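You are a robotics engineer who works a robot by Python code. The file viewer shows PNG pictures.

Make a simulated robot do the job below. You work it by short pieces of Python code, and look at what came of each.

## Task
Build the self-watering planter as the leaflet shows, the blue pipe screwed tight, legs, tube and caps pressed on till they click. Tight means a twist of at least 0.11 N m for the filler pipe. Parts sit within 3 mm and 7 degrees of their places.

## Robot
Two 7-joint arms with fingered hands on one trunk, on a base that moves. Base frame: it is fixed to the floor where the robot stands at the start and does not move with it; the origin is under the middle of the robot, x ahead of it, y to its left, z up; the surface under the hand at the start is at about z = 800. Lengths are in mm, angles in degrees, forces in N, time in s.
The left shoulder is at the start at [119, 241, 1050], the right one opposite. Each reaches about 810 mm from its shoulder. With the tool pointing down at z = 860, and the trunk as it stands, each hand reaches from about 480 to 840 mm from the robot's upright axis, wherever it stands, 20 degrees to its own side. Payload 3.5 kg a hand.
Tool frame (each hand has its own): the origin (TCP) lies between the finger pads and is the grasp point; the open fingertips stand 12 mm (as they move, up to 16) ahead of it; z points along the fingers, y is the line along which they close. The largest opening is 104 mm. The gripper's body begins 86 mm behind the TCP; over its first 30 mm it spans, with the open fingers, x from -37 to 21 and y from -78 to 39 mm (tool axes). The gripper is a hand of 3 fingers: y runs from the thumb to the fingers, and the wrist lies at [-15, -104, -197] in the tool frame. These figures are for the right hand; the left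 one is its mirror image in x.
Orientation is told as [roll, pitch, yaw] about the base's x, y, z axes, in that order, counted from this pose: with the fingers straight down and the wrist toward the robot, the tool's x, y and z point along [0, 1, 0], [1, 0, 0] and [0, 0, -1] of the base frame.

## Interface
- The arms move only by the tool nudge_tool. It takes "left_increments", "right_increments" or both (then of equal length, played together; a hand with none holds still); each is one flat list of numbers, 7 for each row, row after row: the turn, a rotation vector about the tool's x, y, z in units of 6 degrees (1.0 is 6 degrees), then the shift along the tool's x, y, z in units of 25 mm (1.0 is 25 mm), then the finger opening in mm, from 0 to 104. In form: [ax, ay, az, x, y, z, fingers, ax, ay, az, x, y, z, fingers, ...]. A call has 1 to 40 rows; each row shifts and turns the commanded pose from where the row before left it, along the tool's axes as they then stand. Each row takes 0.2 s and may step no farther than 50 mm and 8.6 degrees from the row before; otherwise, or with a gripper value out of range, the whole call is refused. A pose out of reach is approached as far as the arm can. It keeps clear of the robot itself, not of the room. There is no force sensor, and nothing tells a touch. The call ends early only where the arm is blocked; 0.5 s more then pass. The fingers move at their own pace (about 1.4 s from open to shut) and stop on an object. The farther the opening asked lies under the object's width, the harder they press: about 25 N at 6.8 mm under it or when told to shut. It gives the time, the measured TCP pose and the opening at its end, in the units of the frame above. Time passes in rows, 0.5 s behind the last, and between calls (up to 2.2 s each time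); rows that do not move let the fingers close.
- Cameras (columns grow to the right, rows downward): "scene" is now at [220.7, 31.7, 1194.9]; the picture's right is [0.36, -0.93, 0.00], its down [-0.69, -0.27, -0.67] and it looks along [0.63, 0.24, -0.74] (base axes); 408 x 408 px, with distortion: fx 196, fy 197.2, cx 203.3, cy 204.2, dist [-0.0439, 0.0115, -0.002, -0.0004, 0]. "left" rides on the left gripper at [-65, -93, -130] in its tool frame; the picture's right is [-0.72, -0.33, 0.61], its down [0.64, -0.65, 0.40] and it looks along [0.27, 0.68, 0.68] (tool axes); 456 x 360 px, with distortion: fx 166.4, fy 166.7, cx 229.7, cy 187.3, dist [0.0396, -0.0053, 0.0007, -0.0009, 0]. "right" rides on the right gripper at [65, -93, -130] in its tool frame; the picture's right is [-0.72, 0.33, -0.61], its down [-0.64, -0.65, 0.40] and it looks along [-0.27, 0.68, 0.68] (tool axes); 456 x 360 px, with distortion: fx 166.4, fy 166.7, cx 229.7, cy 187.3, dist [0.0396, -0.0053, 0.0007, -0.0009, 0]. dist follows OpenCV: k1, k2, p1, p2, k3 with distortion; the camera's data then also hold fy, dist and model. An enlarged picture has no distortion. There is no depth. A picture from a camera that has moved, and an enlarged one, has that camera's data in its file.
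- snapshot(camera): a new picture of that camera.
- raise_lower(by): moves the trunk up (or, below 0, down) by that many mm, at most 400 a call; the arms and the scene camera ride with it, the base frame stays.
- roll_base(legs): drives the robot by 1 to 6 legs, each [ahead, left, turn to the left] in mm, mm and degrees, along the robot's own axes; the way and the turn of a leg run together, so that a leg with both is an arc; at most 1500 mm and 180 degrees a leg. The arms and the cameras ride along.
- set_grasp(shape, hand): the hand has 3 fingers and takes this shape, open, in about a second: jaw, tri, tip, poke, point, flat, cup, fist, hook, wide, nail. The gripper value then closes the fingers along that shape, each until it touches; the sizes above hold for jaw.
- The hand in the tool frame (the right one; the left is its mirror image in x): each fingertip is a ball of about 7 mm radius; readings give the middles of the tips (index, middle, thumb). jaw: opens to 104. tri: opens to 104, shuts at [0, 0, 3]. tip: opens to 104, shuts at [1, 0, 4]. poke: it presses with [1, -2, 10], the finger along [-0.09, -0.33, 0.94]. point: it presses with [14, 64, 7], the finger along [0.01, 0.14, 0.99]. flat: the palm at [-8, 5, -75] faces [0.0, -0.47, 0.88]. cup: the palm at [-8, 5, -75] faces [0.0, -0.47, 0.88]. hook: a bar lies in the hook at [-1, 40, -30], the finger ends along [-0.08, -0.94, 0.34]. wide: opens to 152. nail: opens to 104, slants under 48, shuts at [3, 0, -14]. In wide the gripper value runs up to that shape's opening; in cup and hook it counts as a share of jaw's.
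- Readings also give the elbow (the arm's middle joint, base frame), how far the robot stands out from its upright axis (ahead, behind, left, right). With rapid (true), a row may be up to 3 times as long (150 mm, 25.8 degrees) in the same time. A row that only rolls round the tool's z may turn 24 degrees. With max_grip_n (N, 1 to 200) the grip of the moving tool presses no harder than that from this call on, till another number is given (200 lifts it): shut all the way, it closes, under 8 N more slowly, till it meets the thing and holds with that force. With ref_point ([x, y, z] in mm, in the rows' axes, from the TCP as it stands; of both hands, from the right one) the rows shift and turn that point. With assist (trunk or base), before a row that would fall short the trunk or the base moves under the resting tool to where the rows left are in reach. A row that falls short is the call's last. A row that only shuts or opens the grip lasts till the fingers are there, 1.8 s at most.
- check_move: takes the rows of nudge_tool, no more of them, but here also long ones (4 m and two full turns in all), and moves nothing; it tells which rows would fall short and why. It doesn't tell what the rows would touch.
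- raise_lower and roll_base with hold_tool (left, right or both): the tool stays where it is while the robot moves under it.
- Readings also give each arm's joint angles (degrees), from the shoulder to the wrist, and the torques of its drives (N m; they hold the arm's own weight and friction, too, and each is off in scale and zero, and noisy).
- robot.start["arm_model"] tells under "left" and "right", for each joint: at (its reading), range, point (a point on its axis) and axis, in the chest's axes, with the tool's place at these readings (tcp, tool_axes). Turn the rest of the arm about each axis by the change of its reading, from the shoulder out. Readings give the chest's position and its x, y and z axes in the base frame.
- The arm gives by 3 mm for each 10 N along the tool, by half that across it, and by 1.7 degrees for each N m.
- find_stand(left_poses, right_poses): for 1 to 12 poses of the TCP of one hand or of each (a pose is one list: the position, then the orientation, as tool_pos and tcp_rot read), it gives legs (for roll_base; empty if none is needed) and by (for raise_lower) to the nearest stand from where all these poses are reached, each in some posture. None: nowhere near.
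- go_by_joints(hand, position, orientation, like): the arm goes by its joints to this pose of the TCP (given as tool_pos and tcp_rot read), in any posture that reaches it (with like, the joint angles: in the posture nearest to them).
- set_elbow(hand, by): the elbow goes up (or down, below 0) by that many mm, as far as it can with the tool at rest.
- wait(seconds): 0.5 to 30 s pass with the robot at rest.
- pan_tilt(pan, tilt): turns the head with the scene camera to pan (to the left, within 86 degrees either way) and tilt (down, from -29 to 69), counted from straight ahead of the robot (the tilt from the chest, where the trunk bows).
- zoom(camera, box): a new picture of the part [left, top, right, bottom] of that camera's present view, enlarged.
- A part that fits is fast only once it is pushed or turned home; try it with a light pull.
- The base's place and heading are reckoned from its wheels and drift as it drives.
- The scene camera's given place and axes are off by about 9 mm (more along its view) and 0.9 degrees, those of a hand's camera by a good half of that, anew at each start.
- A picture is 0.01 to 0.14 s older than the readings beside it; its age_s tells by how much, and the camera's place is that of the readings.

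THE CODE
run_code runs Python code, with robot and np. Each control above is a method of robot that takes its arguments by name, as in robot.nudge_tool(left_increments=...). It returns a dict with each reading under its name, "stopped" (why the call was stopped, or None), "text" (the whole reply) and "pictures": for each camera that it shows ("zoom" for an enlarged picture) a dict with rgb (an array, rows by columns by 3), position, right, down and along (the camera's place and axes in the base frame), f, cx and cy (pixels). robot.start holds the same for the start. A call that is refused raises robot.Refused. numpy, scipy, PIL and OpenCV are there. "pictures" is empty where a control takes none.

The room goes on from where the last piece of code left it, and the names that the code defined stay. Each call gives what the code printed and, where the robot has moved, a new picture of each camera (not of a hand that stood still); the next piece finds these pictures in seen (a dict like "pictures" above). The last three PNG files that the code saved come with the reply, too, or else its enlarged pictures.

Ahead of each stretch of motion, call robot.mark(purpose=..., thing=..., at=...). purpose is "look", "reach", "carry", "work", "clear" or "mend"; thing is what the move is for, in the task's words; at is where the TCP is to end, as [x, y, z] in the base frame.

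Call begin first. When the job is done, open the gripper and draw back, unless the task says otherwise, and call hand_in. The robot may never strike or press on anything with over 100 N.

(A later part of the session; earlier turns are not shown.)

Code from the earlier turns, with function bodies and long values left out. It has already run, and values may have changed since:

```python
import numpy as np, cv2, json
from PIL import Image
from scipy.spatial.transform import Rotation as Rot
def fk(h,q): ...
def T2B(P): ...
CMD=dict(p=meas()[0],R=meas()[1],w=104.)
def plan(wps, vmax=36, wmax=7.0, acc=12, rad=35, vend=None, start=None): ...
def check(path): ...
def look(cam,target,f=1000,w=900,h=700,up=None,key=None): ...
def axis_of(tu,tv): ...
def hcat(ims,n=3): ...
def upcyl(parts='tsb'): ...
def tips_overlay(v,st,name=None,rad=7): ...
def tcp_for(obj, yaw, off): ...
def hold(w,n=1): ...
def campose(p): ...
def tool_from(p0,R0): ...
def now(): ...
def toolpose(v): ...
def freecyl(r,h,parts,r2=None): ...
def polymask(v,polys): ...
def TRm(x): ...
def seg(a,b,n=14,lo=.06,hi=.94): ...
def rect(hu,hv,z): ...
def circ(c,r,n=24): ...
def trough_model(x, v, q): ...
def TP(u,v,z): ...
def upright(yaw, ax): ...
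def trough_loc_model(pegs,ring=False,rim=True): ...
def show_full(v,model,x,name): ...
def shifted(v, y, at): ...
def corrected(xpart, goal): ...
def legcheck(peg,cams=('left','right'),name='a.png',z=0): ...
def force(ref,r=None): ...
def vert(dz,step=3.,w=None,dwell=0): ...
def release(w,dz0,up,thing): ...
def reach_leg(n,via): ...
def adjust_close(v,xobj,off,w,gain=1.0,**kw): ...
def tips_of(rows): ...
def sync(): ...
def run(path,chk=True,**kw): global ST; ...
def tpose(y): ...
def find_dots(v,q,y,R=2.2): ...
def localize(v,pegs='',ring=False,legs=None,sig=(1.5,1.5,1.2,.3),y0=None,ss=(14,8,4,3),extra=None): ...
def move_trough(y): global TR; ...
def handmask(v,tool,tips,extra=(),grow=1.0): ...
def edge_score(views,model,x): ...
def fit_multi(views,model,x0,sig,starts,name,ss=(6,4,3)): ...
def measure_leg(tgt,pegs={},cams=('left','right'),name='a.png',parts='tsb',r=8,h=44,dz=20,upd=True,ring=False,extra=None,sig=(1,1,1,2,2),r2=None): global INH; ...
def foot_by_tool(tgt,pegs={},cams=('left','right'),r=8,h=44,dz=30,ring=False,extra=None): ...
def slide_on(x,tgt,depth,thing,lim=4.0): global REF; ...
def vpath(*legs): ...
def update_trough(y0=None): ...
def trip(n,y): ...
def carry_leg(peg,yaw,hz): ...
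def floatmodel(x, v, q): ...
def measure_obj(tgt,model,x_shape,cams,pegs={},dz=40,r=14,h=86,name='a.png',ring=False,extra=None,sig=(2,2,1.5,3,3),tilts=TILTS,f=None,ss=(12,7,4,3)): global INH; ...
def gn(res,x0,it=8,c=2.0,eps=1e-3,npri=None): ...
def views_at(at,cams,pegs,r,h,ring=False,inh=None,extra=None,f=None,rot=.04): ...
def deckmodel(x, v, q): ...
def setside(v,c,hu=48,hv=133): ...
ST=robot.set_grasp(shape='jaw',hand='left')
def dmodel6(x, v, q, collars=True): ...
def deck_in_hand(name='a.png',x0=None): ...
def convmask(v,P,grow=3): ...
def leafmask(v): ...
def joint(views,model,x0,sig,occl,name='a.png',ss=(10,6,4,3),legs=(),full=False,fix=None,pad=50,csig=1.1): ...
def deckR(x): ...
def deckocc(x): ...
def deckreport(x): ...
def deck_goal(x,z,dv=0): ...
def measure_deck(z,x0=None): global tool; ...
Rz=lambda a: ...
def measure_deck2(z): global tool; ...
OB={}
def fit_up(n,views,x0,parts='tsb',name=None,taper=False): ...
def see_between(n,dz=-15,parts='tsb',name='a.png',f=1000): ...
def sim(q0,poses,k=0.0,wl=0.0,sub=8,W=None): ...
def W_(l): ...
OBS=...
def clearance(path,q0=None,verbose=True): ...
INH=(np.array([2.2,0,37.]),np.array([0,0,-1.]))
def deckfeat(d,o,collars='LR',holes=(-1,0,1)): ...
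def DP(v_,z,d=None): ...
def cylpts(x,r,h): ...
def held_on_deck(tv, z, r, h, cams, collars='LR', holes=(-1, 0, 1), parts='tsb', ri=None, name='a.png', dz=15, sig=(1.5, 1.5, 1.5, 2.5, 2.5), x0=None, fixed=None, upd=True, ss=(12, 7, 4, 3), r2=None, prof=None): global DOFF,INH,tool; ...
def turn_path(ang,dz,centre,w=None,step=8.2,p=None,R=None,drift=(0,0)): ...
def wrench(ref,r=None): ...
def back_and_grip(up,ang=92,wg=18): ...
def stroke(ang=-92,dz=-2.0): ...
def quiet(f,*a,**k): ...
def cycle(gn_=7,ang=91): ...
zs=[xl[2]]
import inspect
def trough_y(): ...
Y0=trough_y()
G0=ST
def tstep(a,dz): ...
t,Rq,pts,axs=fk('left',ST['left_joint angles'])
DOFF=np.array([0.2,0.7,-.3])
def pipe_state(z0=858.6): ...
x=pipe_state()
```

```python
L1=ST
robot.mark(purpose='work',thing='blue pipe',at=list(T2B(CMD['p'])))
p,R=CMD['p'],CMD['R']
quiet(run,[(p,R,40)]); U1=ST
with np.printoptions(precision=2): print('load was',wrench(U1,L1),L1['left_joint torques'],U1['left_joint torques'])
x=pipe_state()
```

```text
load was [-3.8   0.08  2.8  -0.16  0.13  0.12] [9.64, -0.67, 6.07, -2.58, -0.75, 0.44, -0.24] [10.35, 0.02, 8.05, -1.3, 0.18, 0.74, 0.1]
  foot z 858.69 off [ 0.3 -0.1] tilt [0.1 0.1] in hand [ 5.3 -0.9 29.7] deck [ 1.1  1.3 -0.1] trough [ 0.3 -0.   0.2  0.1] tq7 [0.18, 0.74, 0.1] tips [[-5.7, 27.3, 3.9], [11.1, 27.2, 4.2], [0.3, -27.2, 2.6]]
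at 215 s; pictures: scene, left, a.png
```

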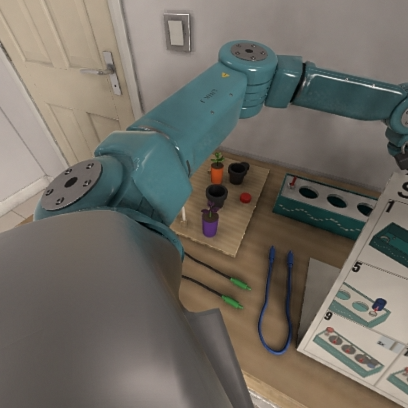

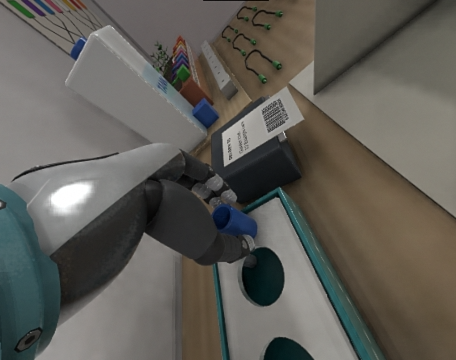

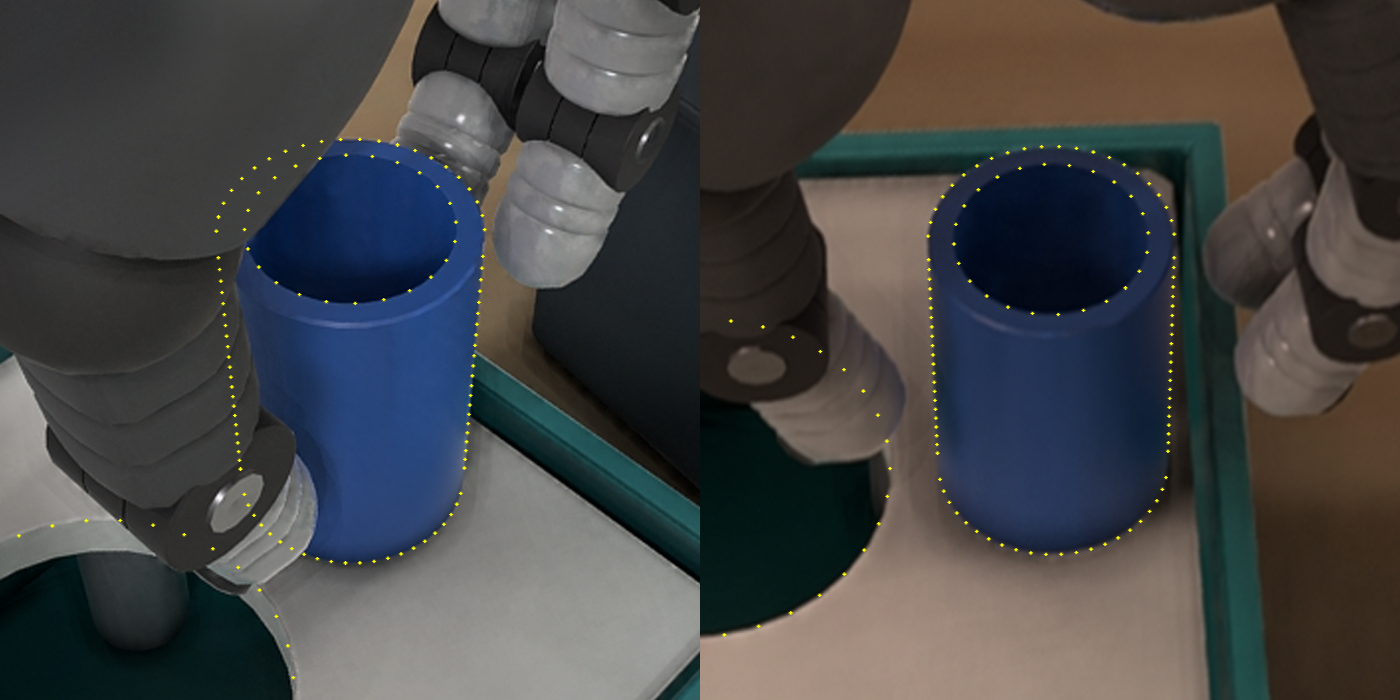

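```python
p,R=CMD['p'],CMD['R']; q=p+R@np.array([2.6,-.7,0])+[0,0,2.0]
robot.mark(purpose='work',thing='blue pipe',at=list(T2B(q)))
quiet(run,[(q,R,40),(q,R,16)],max_grip_n=22); G0=ST; print(ST['left_joint torques'],ST['left_fingertips'])
with np.printoptions(precision=2): print('gripped',wrench(U1))
Y0=trough_y()
def tstep(a,dz,ref):
    p,R=CMD['p'],CMD['R']; c=p+R@np.array([2.8,.0,36.]); c[2]=0
    quiet(run,[(c+Rz(a)@(p-c)+[0,0,dz],Rz(a)@R,CMD['w'])]); y=trough_y()-Y0; w=wrench(ref)
    with np.printoptions(precision=2): print('wrench',w,'tq',ST['left_joint torques'][4:],'trough',y,'tips',np.array(ST['left_fingertips'])[:,:2].ravel())
    return y,w
for i in range(3):
    y,w=tstep(-7,-3.0 if i==0 else -.3,U1)
    if abs(y[3])>.5: break
x=pipe_state()
```

```text
[10.94, -0.42, 8.13, -1.41, -0.06, 0.97, 0.09] [[-5.7, 16.6, 3.9], [11.0, 18.3, 3.4], [0.1, -19.6, 2.2]]
gripped [-0.74  0.19 -0.49  0.04  0.09 -0.07]
wrench [-0.58  0.    2.24  0.15 -0.01  0.12] tq [0.03, 0.75, -0.03] trough [ 0.01 -0.06 -0.12 -0.01] tips [ -5.5  17.3   9.8  16.9  -2.3 -19.1]
wrench [ 0.91 -2.42  1.62  0.04 -0.15  0.31] tq [0.39, -0.03, -0.06] trough [-0.31  0.32  0.49  0.01] tips [ -6.2  16.5  11.5  16.   -3.3 -19.2]
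wrench [ 1.41 -3.05  3.13  0.06  0.05  0.26] tq [0.04, -0.15, -0.14] trough [-0.14  0.11  0.11 -0.01] tips [ -5.8  17.3  11.5  16.   -4.7 -17.8]
  foot z 858.83 off [ 0.1 -0.1] tilt [0.1 0.1] in hand [ 1.5 -1.1 30.6] deck [ 0.5  1.1 -0.2] trough [0.2 0.  0.3 0.1] tq7 [0.04, -0.15, -0.14] tips [[-5.8, 17.3, 5.1], [11.5, 16.0, 3.0], [-4.7, -17.8, 2.0]]
at 219 s; pictures: scene, left, a.png
```

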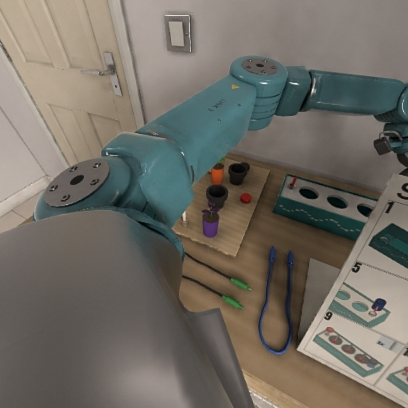

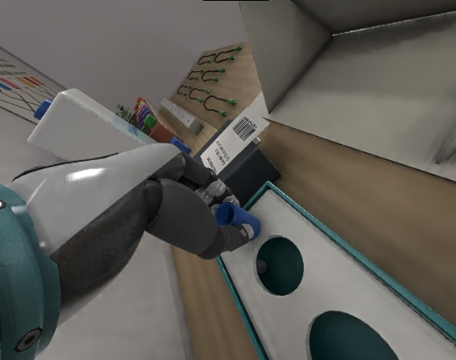

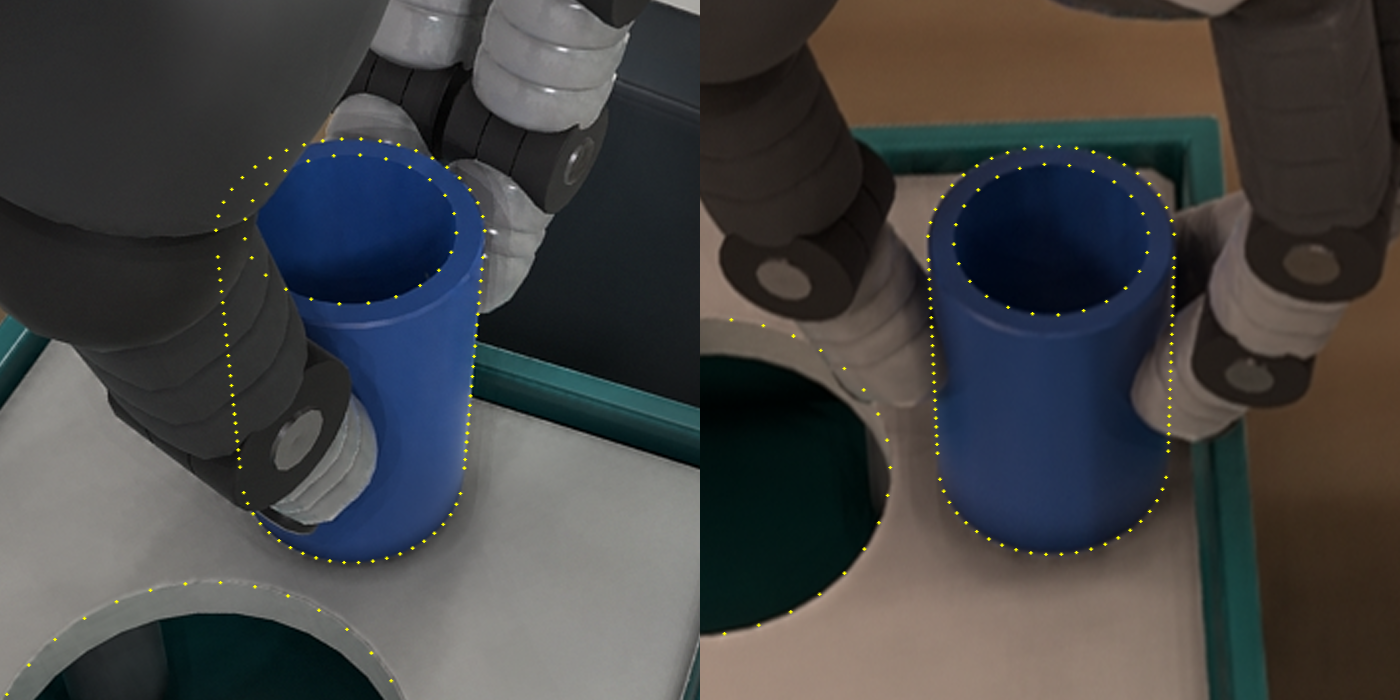

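```python
y,w=tstep(-8,-.3,U1); L2=ST
p,R=CMD['p'],CMD['R']
```

```text
wrench [ 0.8  -4.11  3.57  0.04  0.05  0.43] tq [-0.24, -0.38, -0.28] trough [-0.19  0.1   0.11 -0.02] tips [ -6.   18.1  12.2  14.9  -4.7 -17.8]
at 220 s; pictures: scene, left, 3228_zoom.png, 3229_zoom.png, 3230_zoom.png
```

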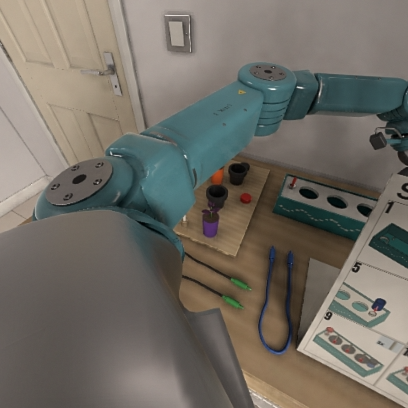

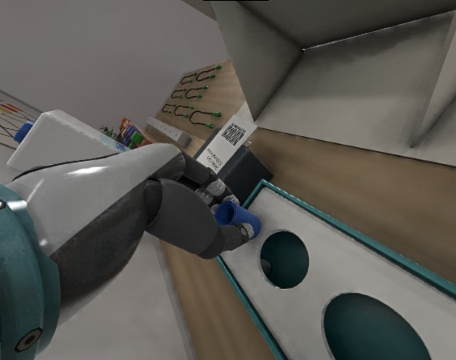

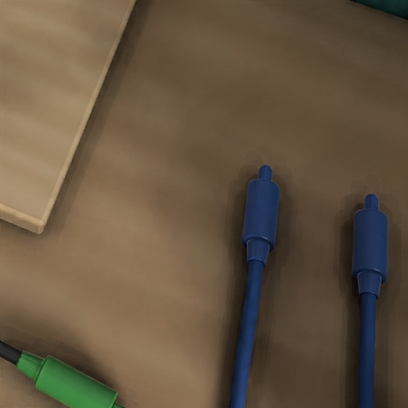

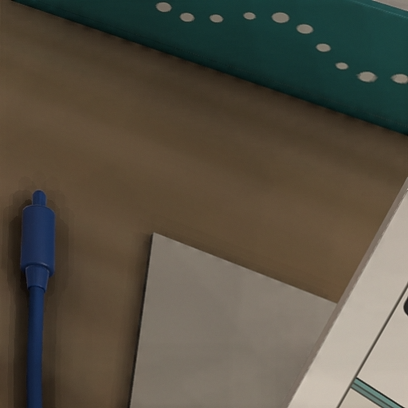

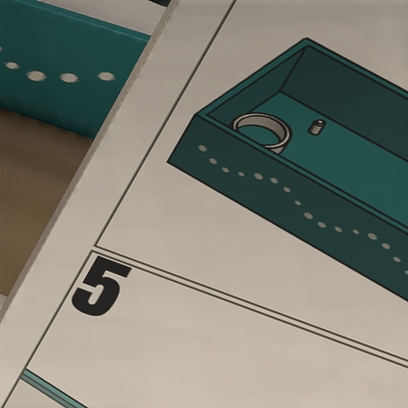

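```python
robot.mark(purpose='clear',thing='blue pipe',at=list(T2B(CMD['p'])))
quiet(run,[(p,R,42)]); U2=ST
with np.printoptions(precision=2): print('load was',wrench(U2,L2),L2['left_joint torques'],U2['left_joint torques'])
x=pipe_state(); print(CMD)
print(OB); print(OBS)
```

```text
load was [-0.27 -1.83  4.93 -0.09  0.16  0.31] [9.21, -0.6, 4.16, -0.4, -0.24, -0.38, -0.28] [11.49, -0.45, 6.93, -0.92, 0.64, 0.36, 0.09]
  foot z 858.84 off [-0.1 -0.1] tilt [0.2 0.1] in hand [ 0.3  1.2 27.7] deck [ 0.1  1.  -0.2] trough [0.2 0.1 0.3 0.1] tq7 [0.64, 0.36, 0.09] tips [[-6.0, 27.5, 4.5], [11.0, 29.1, 3.4], [-1.0, -28.8, 3.5]]
{'p': array([ 649.3, -420.1,  888.5]), 'R': array([[ 0.9, -0.4, -0. ],
       [-0.4, -0.9, -0. ],
       [-0. ,  0. , -1. ]]), 'w': 42}
{'blue': array([640.8, 136.7, 853.5,  14.7,  44.4]), 'tube': array([551. ,  84.7, 863.3,  12.2,  54.3]), 'red': array([610.6, -87.1, 821.1,  15.3,  11.8]), 'black': array([755.8, -38.6, 820.8,  18. ,  11.6])}
{'orange': (650.8, 18.3, 27, 918), 'green': (632, 242, 27, 918), 'purple': (463, -41, 30, 918), 'potA': (537, 165, 30, 856), 'potB': (679, -36, 30, 856), 'potC': (557, -19, 30, 856), 'tube': (551, 85, 13, 864), 'w1': (460, 106, 9, 871), 'w2': (460, 66, 9, 871), 'w3': (459, 26, 9, 871)}
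at 221 s; pictures: scene, left, a.png
```

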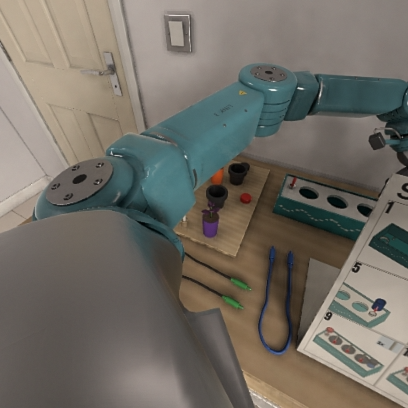

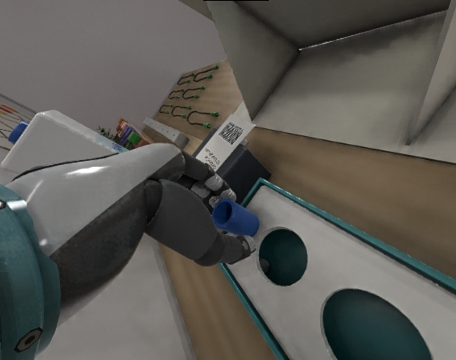

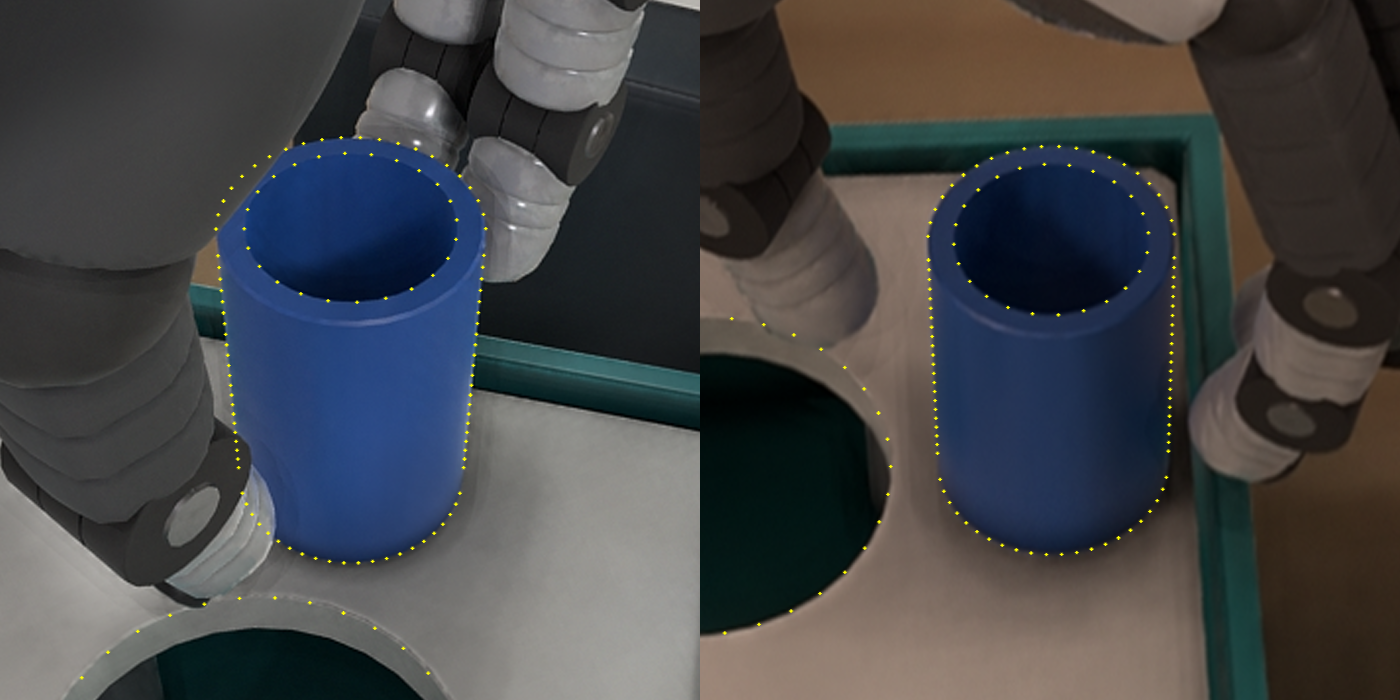

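```python
y=trough_y(); print(y, DOFF)
PIPE=DP(-115.8,903.2); OBS['pipe']=(PIPE[0],PIPE[1],15,904); OBS['rod']=(*DP(115.6,0)[:2],4,893)
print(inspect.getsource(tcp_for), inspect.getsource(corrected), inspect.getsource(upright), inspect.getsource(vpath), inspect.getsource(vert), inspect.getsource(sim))
def ends(pa): return dict(p=pa[-1][0],R=pa[-1][1],w=pa[-1][2])
for yaw in (-70,-80,-90,-100):
    g=tcp_for(OB['tube'][:3]+[0,0,-11],yaw,(2.5,-.3,0)); p=CMD['p']
    pa=plan([(p+[0,0,55],None,50),((635,-230,950),-95,None),((585,-40,950),yaw,None),(g+[0,0,85],yaw,None),(g,None,None)],rad=[18,60,60,45])
    c=tcp_for(DP(115.6,858.3+43),yaw,(2.5,-.3,0))
    pb=plan([(g+[0,0,95],None,None),((590,-60,955),None,None),(c+[0,0,55],None,None),(c,None,None)],start=ends(pa),rad=[40,60,15])
    print(yaw,len(pa),len(pb),check(pa)[:80]); cl,o=clearance(pa); clearance(pb,q0=list(o[-1][0]))
```

```text
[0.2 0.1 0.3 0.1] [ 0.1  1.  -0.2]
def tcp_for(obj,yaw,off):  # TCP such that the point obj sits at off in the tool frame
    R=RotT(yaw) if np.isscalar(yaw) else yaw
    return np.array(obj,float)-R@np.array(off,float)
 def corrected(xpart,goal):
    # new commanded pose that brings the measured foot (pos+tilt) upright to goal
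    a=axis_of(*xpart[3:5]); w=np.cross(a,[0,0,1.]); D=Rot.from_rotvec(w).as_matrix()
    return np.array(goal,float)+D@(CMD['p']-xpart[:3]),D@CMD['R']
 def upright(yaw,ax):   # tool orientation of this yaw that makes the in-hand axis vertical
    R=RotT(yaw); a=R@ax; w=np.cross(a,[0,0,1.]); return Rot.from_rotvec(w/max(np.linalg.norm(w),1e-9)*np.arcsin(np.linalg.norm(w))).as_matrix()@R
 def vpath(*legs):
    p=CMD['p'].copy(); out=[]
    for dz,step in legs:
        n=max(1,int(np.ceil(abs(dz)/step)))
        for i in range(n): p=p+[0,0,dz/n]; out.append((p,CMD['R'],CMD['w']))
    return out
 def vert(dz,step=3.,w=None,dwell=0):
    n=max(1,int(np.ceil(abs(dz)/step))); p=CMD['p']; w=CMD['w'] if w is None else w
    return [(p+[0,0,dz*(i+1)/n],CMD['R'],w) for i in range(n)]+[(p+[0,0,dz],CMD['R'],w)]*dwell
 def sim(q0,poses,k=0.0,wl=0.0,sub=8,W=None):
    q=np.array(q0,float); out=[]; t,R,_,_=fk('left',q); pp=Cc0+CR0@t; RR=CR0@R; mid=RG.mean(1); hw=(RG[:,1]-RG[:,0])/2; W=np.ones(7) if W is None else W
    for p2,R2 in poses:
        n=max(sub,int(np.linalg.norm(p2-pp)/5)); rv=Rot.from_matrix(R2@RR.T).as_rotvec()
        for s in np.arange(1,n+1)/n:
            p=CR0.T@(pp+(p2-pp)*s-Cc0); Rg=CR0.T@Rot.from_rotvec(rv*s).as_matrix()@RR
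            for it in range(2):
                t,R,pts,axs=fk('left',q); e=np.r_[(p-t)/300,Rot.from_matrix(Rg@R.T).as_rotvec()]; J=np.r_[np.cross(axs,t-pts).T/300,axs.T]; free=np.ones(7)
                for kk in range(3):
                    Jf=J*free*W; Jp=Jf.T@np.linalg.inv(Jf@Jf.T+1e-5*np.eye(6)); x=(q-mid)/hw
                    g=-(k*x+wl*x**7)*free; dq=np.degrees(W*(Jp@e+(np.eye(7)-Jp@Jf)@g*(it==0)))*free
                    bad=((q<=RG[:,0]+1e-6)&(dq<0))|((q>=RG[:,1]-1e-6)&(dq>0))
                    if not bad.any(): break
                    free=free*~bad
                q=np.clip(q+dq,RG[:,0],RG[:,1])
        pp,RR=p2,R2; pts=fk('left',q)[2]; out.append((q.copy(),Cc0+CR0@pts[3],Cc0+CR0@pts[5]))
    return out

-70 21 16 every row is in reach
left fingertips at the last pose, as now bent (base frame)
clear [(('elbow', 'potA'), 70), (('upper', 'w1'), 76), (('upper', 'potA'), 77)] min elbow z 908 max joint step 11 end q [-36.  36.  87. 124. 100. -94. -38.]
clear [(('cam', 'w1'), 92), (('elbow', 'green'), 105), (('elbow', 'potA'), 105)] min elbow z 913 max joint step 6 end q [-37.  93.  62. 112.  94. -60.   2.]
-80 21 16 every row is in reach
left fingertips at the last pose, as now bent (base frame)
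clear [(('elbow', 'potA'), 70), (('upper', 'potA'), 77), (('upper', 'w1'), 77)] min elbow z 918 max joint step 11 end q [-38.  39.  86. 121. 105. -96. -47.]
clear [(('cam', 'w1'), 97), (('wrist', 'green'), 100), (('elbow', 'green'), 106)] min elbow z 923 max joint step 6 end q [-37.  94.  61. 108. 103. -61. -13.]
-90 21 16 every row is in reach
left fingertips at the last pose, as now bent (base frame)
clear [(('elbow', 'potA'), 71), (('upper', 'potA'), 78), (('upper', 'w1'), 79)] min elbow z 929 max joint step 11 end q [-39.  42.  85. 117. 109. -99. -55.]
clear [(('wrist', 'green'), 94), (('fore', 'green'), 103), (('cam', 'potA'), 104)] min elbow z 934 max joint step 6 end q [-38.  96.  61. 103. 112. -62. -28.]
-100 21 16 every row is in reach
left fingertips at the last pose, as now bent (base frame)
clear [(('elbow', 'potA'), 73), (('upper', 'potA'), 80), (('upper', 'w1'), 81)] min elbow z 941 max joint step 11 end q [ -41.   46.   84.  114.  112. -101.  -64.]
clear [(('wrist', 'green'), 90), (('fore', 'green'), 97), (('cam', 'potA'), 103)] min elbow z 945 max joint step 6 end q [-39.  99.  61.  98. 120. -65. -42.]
at 221 s; pictures: scene, 3292_zoom.png, 3293_zoom.png, 3294_zoom.png
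```

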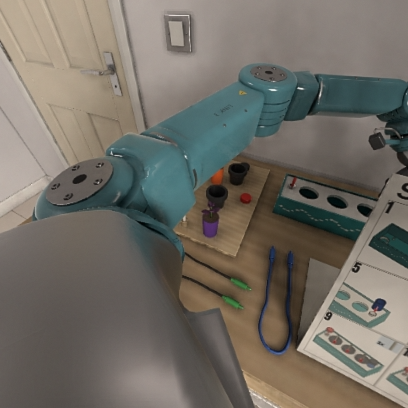

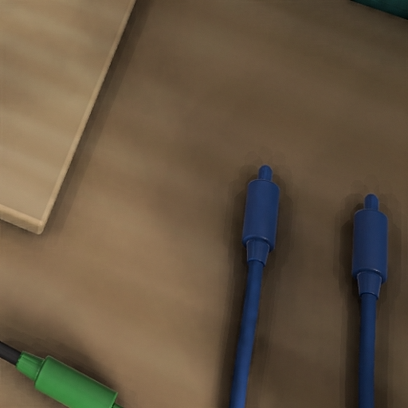

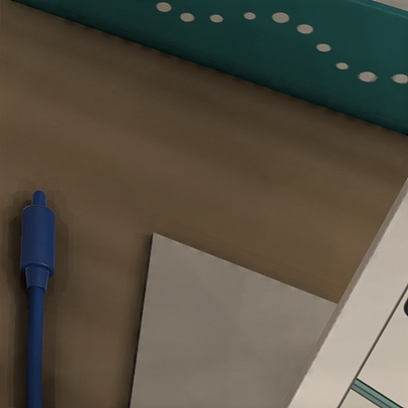

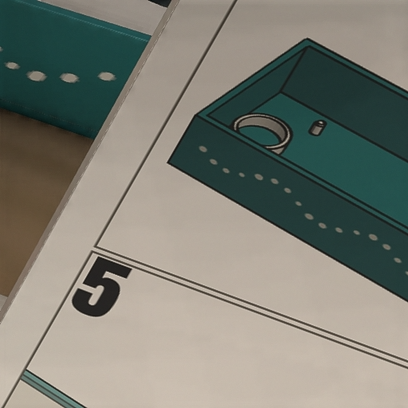

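```python
move_trough(y); DOFF=np.array([0.,.9,-.25])
yaw=-90; g=tcp_for(OB['tube'][:3]+[0,0,-11],yaw,(2.5,-.3,0)); p=CMD['p']
pa=plan([(p+[0,0,55],None,50),((635,-230,950),-95,None),((585,-40,950),yaw,None),(g+[0,0,85],yaw,None),(g,None,None)],rad=[18,60,60,45])
robot.mark(purpose='reach',thing='clear tube',at=list(T2B(g)))
run(pa); v,x=see_between('tube'); print(x); print(toolpose(v)[1].T@(x[:3]-toolpose(v)[0]))
```

```text
trough [ 653.3 -308.3   -1.9]
t 226.0 tcp [549.8  81.1 850.1] yaw -90.4 err [ 1.3 -3.3 -2.2] [ 0.1 -0.2 -0.4] w 48.7 elbow [321.5 267.  940.9] stopped None
  q [-42.5, 42.7, 84.1, 117.4, 109.3, -95.4, -56.3] tq [-1.33, 3.59, 6.02, 0.9, 0.55, 0.45, 0.05] tips [[-6.0, 30.7, 5.1], [10.1, 32.0, 4.3], [-0.4, -33.3, 3.2]] chest [127.1, -129.7, 1053.5] [40.4, -82.8, -30.8]
fit [550.97  85.07 863.79  12.22  54.31] sd [0.09 0.13 0.19 0.01 0.01] n 68 med 0.10
[551.   85.1 863.8  12.2  54.3]
[  0.8  -3.6 -13.7]
at 226 s; pictures: scene, left, a.png
```

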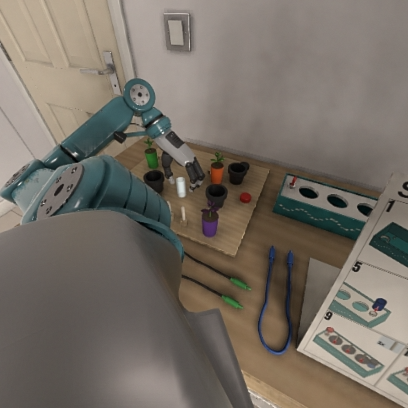

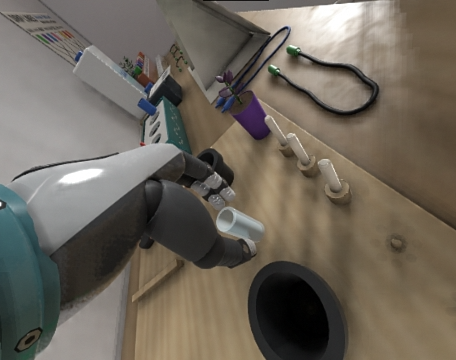

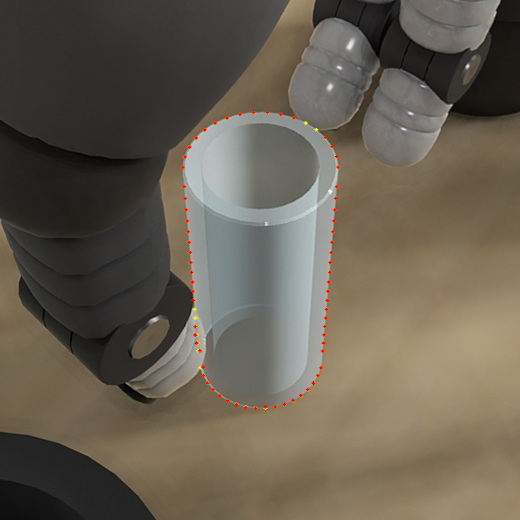

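```python
KV={}
KV['potA_l']=look('left',[537,165,840],600,900,900); KV['wicks_l']=look('left',[460,50,850],900,1100,900); KV['kit_s']=look('scene',[560,60,840],1300,1200,900)
for k in KV: KV[k]['mask']=handmask(KV[k],now(),ST['left_fingertips'],grow=1.05)
adjust_close(v,x[:3],(2.5,-.3,-12.5),12,max_grip_n=13)
v2,x2=see_between('tube',name='a.png'); tl=toolpose(v2); INH=(tl[1].T@(x2[:3]-[0,0,54.3]-tl[0]),tl[1].T@np.array([0,0,1.])); print(INH)
Image.fromarray(KV['wicks_l']['rgb']).save('b.png'); Image.fromarray(KV['potA_l']['rgb']).save('c.png')
```

```text
now [550.18  81.47 850.1 ] err [ 1.65 -2.89 -2.16] [ 0.05 -0.08 -0.23]
now [550.18  81.47 850.1 ] err [ 1.65 -2.89 -2.16] [ 0.05 -0.08 -0.23]
now [550.18  81.47 850.1 ] err [ 1.65 -2.89 -2.16] [ 0.05 -0.08 -0.23]
obj in tool [  0.8  -3.6 -13.7] shift [-1.7  3.3  1.2]
t 227.5 tcp [549.6  84.  850. ] yaw -90.4 err [ 2.7 -3.7 -3.5] [ 0.1 -0.2 -0.4] w 19.6 elbow [320.  268.2 941.3] stopped None
  q [-42.5, 42.2, 84.6, 117.3, 109.5, -95.9, -56.6] tq [-1.64, 3.65, 6.56, 0.95, 0.68, 0.32, 0.09] tips [[-5.9, 13.8, 2.9], [10.7, 13.7, 3.7], [0.0, -17.0, 2.0]] chest [127.2, -129.7, 1053.4] [40.4, -82.8, -30.8]
fit [551.3   83.58 864.7   12.22  54.31] sd [0.15 0.23 0.41 0.01 0.01] n 32 med 0.34
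(array([ 3. ,  0.4, 40.8]), array([ 0., -0., -1.]))
at 228 s; pictures: scene, left, a.png, b.png, c.png
```

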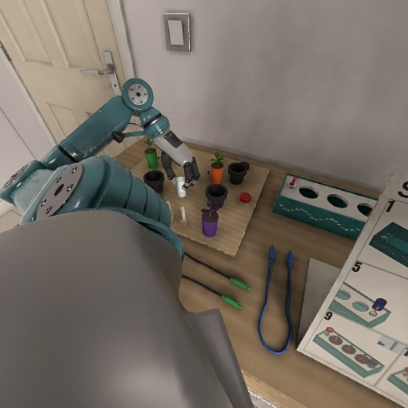

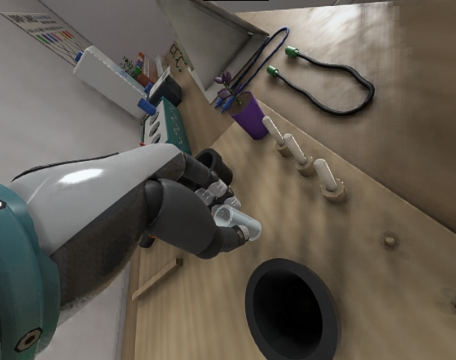

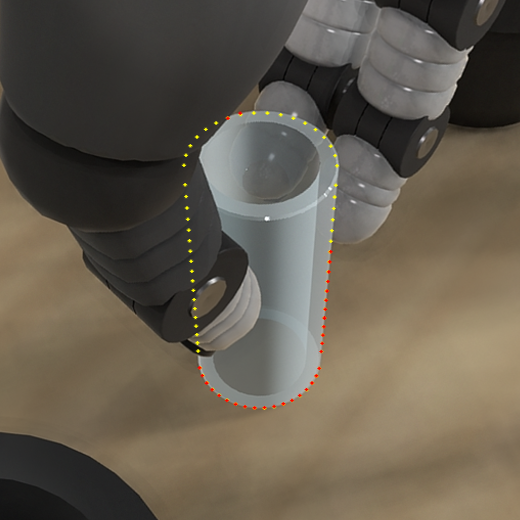

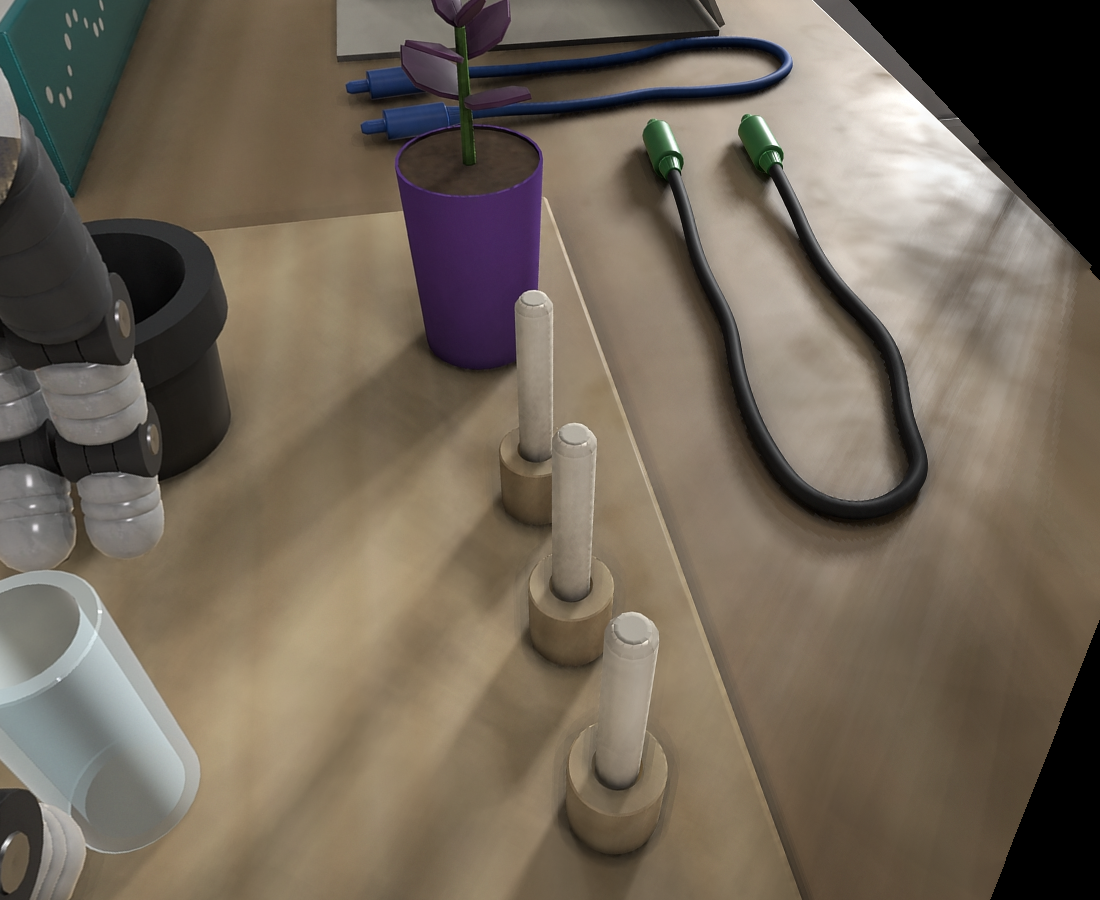

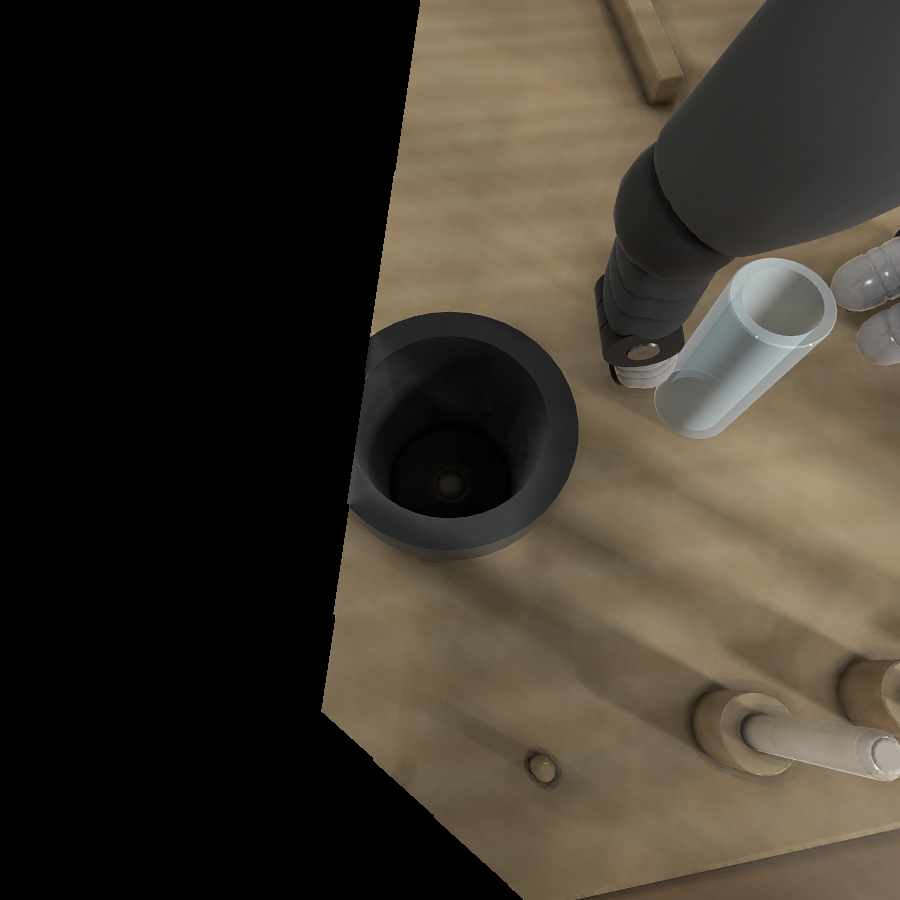

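```python
del OBS['tube']
p=CMD['p']; c=tcp_for(DP(115.6,906),-90,INH[0])
pa=plan([(p+[0,0,92],None,None),(c+[-12,32,10],None,None),(c,None,None)],rad=[45,25],vend=8)
robot.mark(purpose='carry',thing='clear tube',at=list(T2B(c-[0,0,47])))
clearance(pa); run(pa)
def rodfix(d,o):
    return []
x,V_=held_on_deck(115.6,866.5,12.2,54.3,('left','scene'),collars='L',holes=(0,1),ri=9.1,dz=40,sig=(2,2,2,4,4),ss=(16,10,6,4,3))
```

```text
clear [(('wrist', 'green'), 95), (('fore', 'green'), 105), (('elbow', 'green'), 105)] min elbow z 941 max joint step 6 end q [-36.  98.  67. 101. 113. -69. -26.]
t 230.8 tcp [ 655.7 -193.   942.3] yaw -90.4 err [ 0.9 -1.6 -4.5] [ 0.2 -0.2 -0.4] w 19.1 elbow [ 529.7  144.2 1076.1] stopped None
  q [-47.3, 97.6, 77.5, 100.6, 111.6, -69.3, -25.9] tq [5.7, 3.07, 8.19, -0.65, 0.39, 0.74, 0.09] tips [[-6.3, 13.3, 3.8], [10.5, 15.5, 3.6], [0.0, -17.0, 2.0]] chest [125.1, -130.5, 1054.4] [40.4, -82.8, -30.8]
joint [ 657.03 -191.88  901.69   -0.61   -0.94   -0.07    1.03   -0.39] sd [0.11 0.09 0.1  0.12 0.12 0.1  0.07 0.05] 
  troughyaw -0.05 cams [ 0.79 -0.79 -0.85 -0.17 -0.14  0.35] med 0.31 [(181, 107, 0), (212, 96, 14)]
in hand [ 3.2 -0.4 40.2] [-0.5  0.8] foot-target [-1.  -0.2 35.2] tilt [-0.6 -0.9] tool-cmd [-1.1 -0.9 -4.9]
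at 231 s; pictures: scene, left, a.png
```

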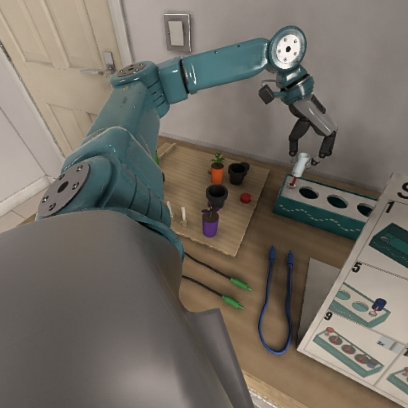

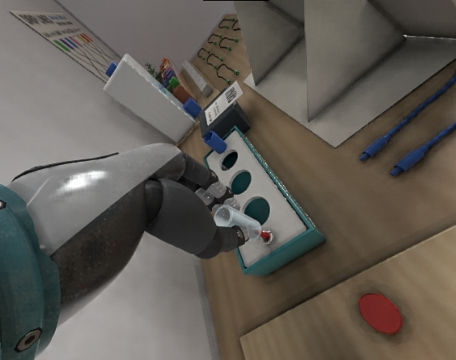

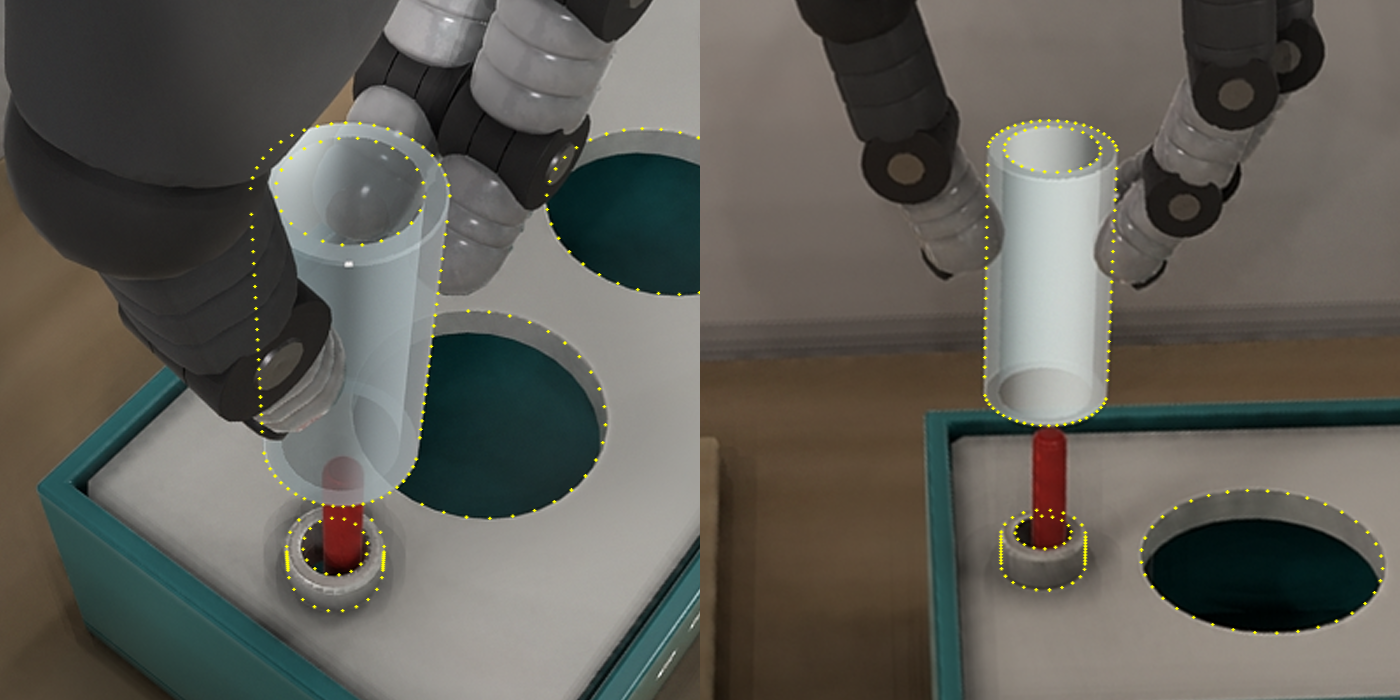

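```python
q,R=corrected(x,DP(115.6,869.5))
pa=plan([(q+[0,0,20],R,None),(q,R,None)],vmax=14,acc=6,rad=6,vend=5)
run(pa,max_grip_n=20)
x,V_=held_on_deck(115.6,866.5,12.2,54.3,('left','scene'),collars='L',holes=(0,1),ri=9.1,dz=25,ss=(12,7,4,3))
```

```text
t 232.3 tcp [ 658.9 -193.7  911.8] yaw -90.3 err [ 2.6 -3.2 -2.8] [ 0.1 -0.  -0.3] w 15.9 elbow [ 529.   148.5 1069. ] stopped None
  q [-49.8, 96.6, 74.6, 100.8, 112.1, -64.2, -28.7] tq [5.32, 2.78, 8.23, -0.68, 0.51, 0.7, 0.05] tips [[-6.3, 13.3, 3.8], [10.7, 13.9, 3.8], [-1.2, -17.0, 2.6]] chest [125.1, -130.6, 1054.4] [40.4, -82.8, -30.8]
joint [ 659.28 -192.28  871.26    1.24   -1.81   -0.12    0.95   -0.41] sd [0.11 0.09 0.1  0.12 0.12 0.09 0.08 0.06] 
  troughyaw -0.01 cams [ 0.74 -0.97 -0.6  -0.12 -0.13  0.37] med 0.25 [(144, 109, 0), (181, 94, 14)]
in hand [ 2.5 -1.5 40.7] [0.5 2.7] foot-target [ 1.3 -0.5  4.8] tilt [ 1.2 -1.8] tool-cmd [ 1.  -2.6 -2.6]
at 232 s; pictures: scene, left, a.png
```

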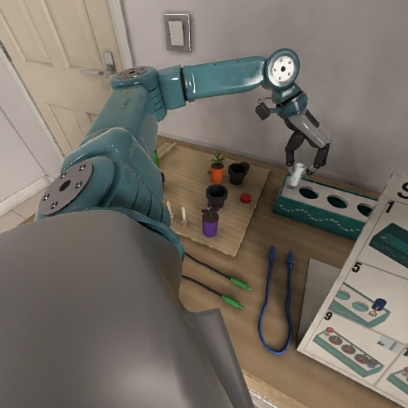

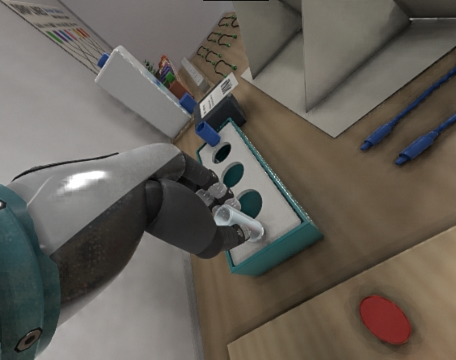

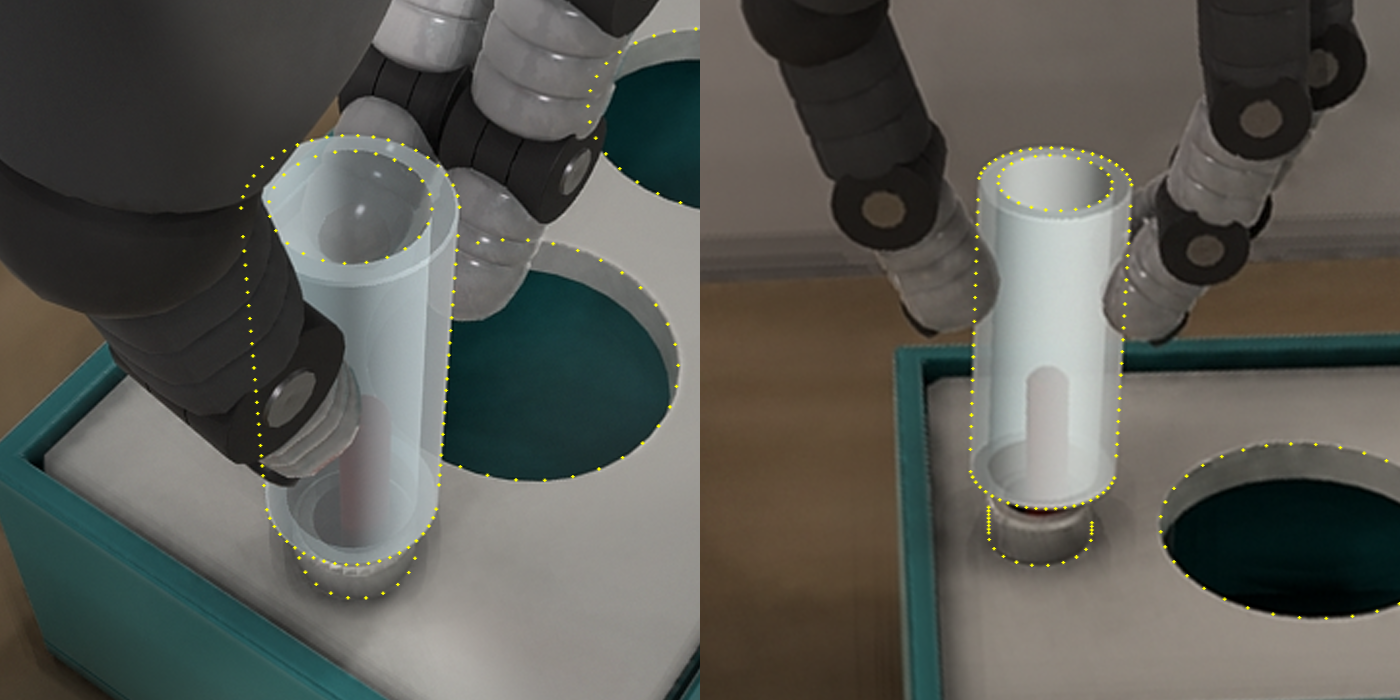

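```python
q,R=corrected(x,DP(115.6,868.6)); run([(q,R,CMD['w'])])
x,V_=held_on_deck(115.6,866.5,12.2,54.3,('left','scene'),collars='L',holes=(0,1),ri=9.1,dz=25,ss=(12,7,4,3))
e=x[:3]-DP(115.6,866.5)
if np.hypot(*e[:2])<1.2 and np.abs(x[3:5]).max()<1.5:
    ok=slide_on(x,DP(115.6,866.5),4.0,'clear tube')
    x,V_=held_on_deck(115.6,866.5,12.2,54.3,('left','scene'),collars='',holes=(0,1),ri=9.1,dz=25,ss=(12,7,4,3))
```

```text
t 233.1 tcp [ 655.6 -191.2  909.1] yaw -90.4 err [ 1.5 -2.5 -2.7] [-0.1  0.2 -0.3] w 17.1 elbow [ 525.4  160.9 1062.5] stopped None
  q [-49.9, 94.2, 74.4, 103.2, 111.7, -61.7, -29.4] tq [5.24, 2.58, 8.3, -0.44, 0.54, 0.6, 0.06] tips [[-7.4, 14.1, 3.7], [12.4, 13.3, 3.3], [-1.2, -17.0, 2.6]] chest [125.2, -130.7, 1054.4] [40.4, -82.8, -30.8]
joint [ 657.2  -192.33  868.7     0.03    0.68   -0.12    1.     -0.41] sd [0.11 0.09 0.11 0.12 0.12 0.1  0.09 0.07] 
  troughyaw 0.01 cams [ 1.58 -1.36 -1.29 -0.02 -0.19  0.35] med 0.27 [(131, 99, 0), (168, 92, 14)]
in hand [ 2.9 -0.6 41. ] [0.3 2.2] foot-target [-0.8 -0.6  2.2] tilt [0.  0.7] tool-cmd [ 0.1 -2.2 -2.1]
t 234.3 tcp [ 653.9 -190.2  902.7] yaw -90.4 err [-0.9 -2.1 -2.9] [-0.1  0.2 -0.3] w 16.5 elbow [ 523.5  162.6 1060.5] stopped None
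  q [-50.4, 93.9, 73.8, 103.6, 111.5, -60.8, -29.8] tq [5.21, 2.2, 8.28, -0.2, 0.53, 0.55, 0.09] tips [[-6.1, 13.9, 4.2], [12.4, 13.3, 3.3], [-0.7, -17.0, 1.8]] chest [125.1, -130.6, 1054.4] [40.4, -82.8, -30.8]
F [ 0.3 -0.5 -0.1]
joint [ 658.14 -191.39  862.65   -1.73    0.76   -0.12    0.97   -0.39] sd [0.11 0.09 0.11 0.11 0.12 0.1  0.09 0.07] 
  troughyaw -0.02 cams [ 1.03 -1.26  0.16  0.06 -0.2   0.26] med 0.24 [(130, 106, 0), (161, 89, 14)]
in hand [ 4.2 -0.9 40.6] [-1.4  2.1] foot-target [ 0.2  0.4 -3.9] tilt [-1.7  0.8] tool-cmd [-1.1 -2.2 -2.3]
at 234 s; pictures: scene, left, a.png
```

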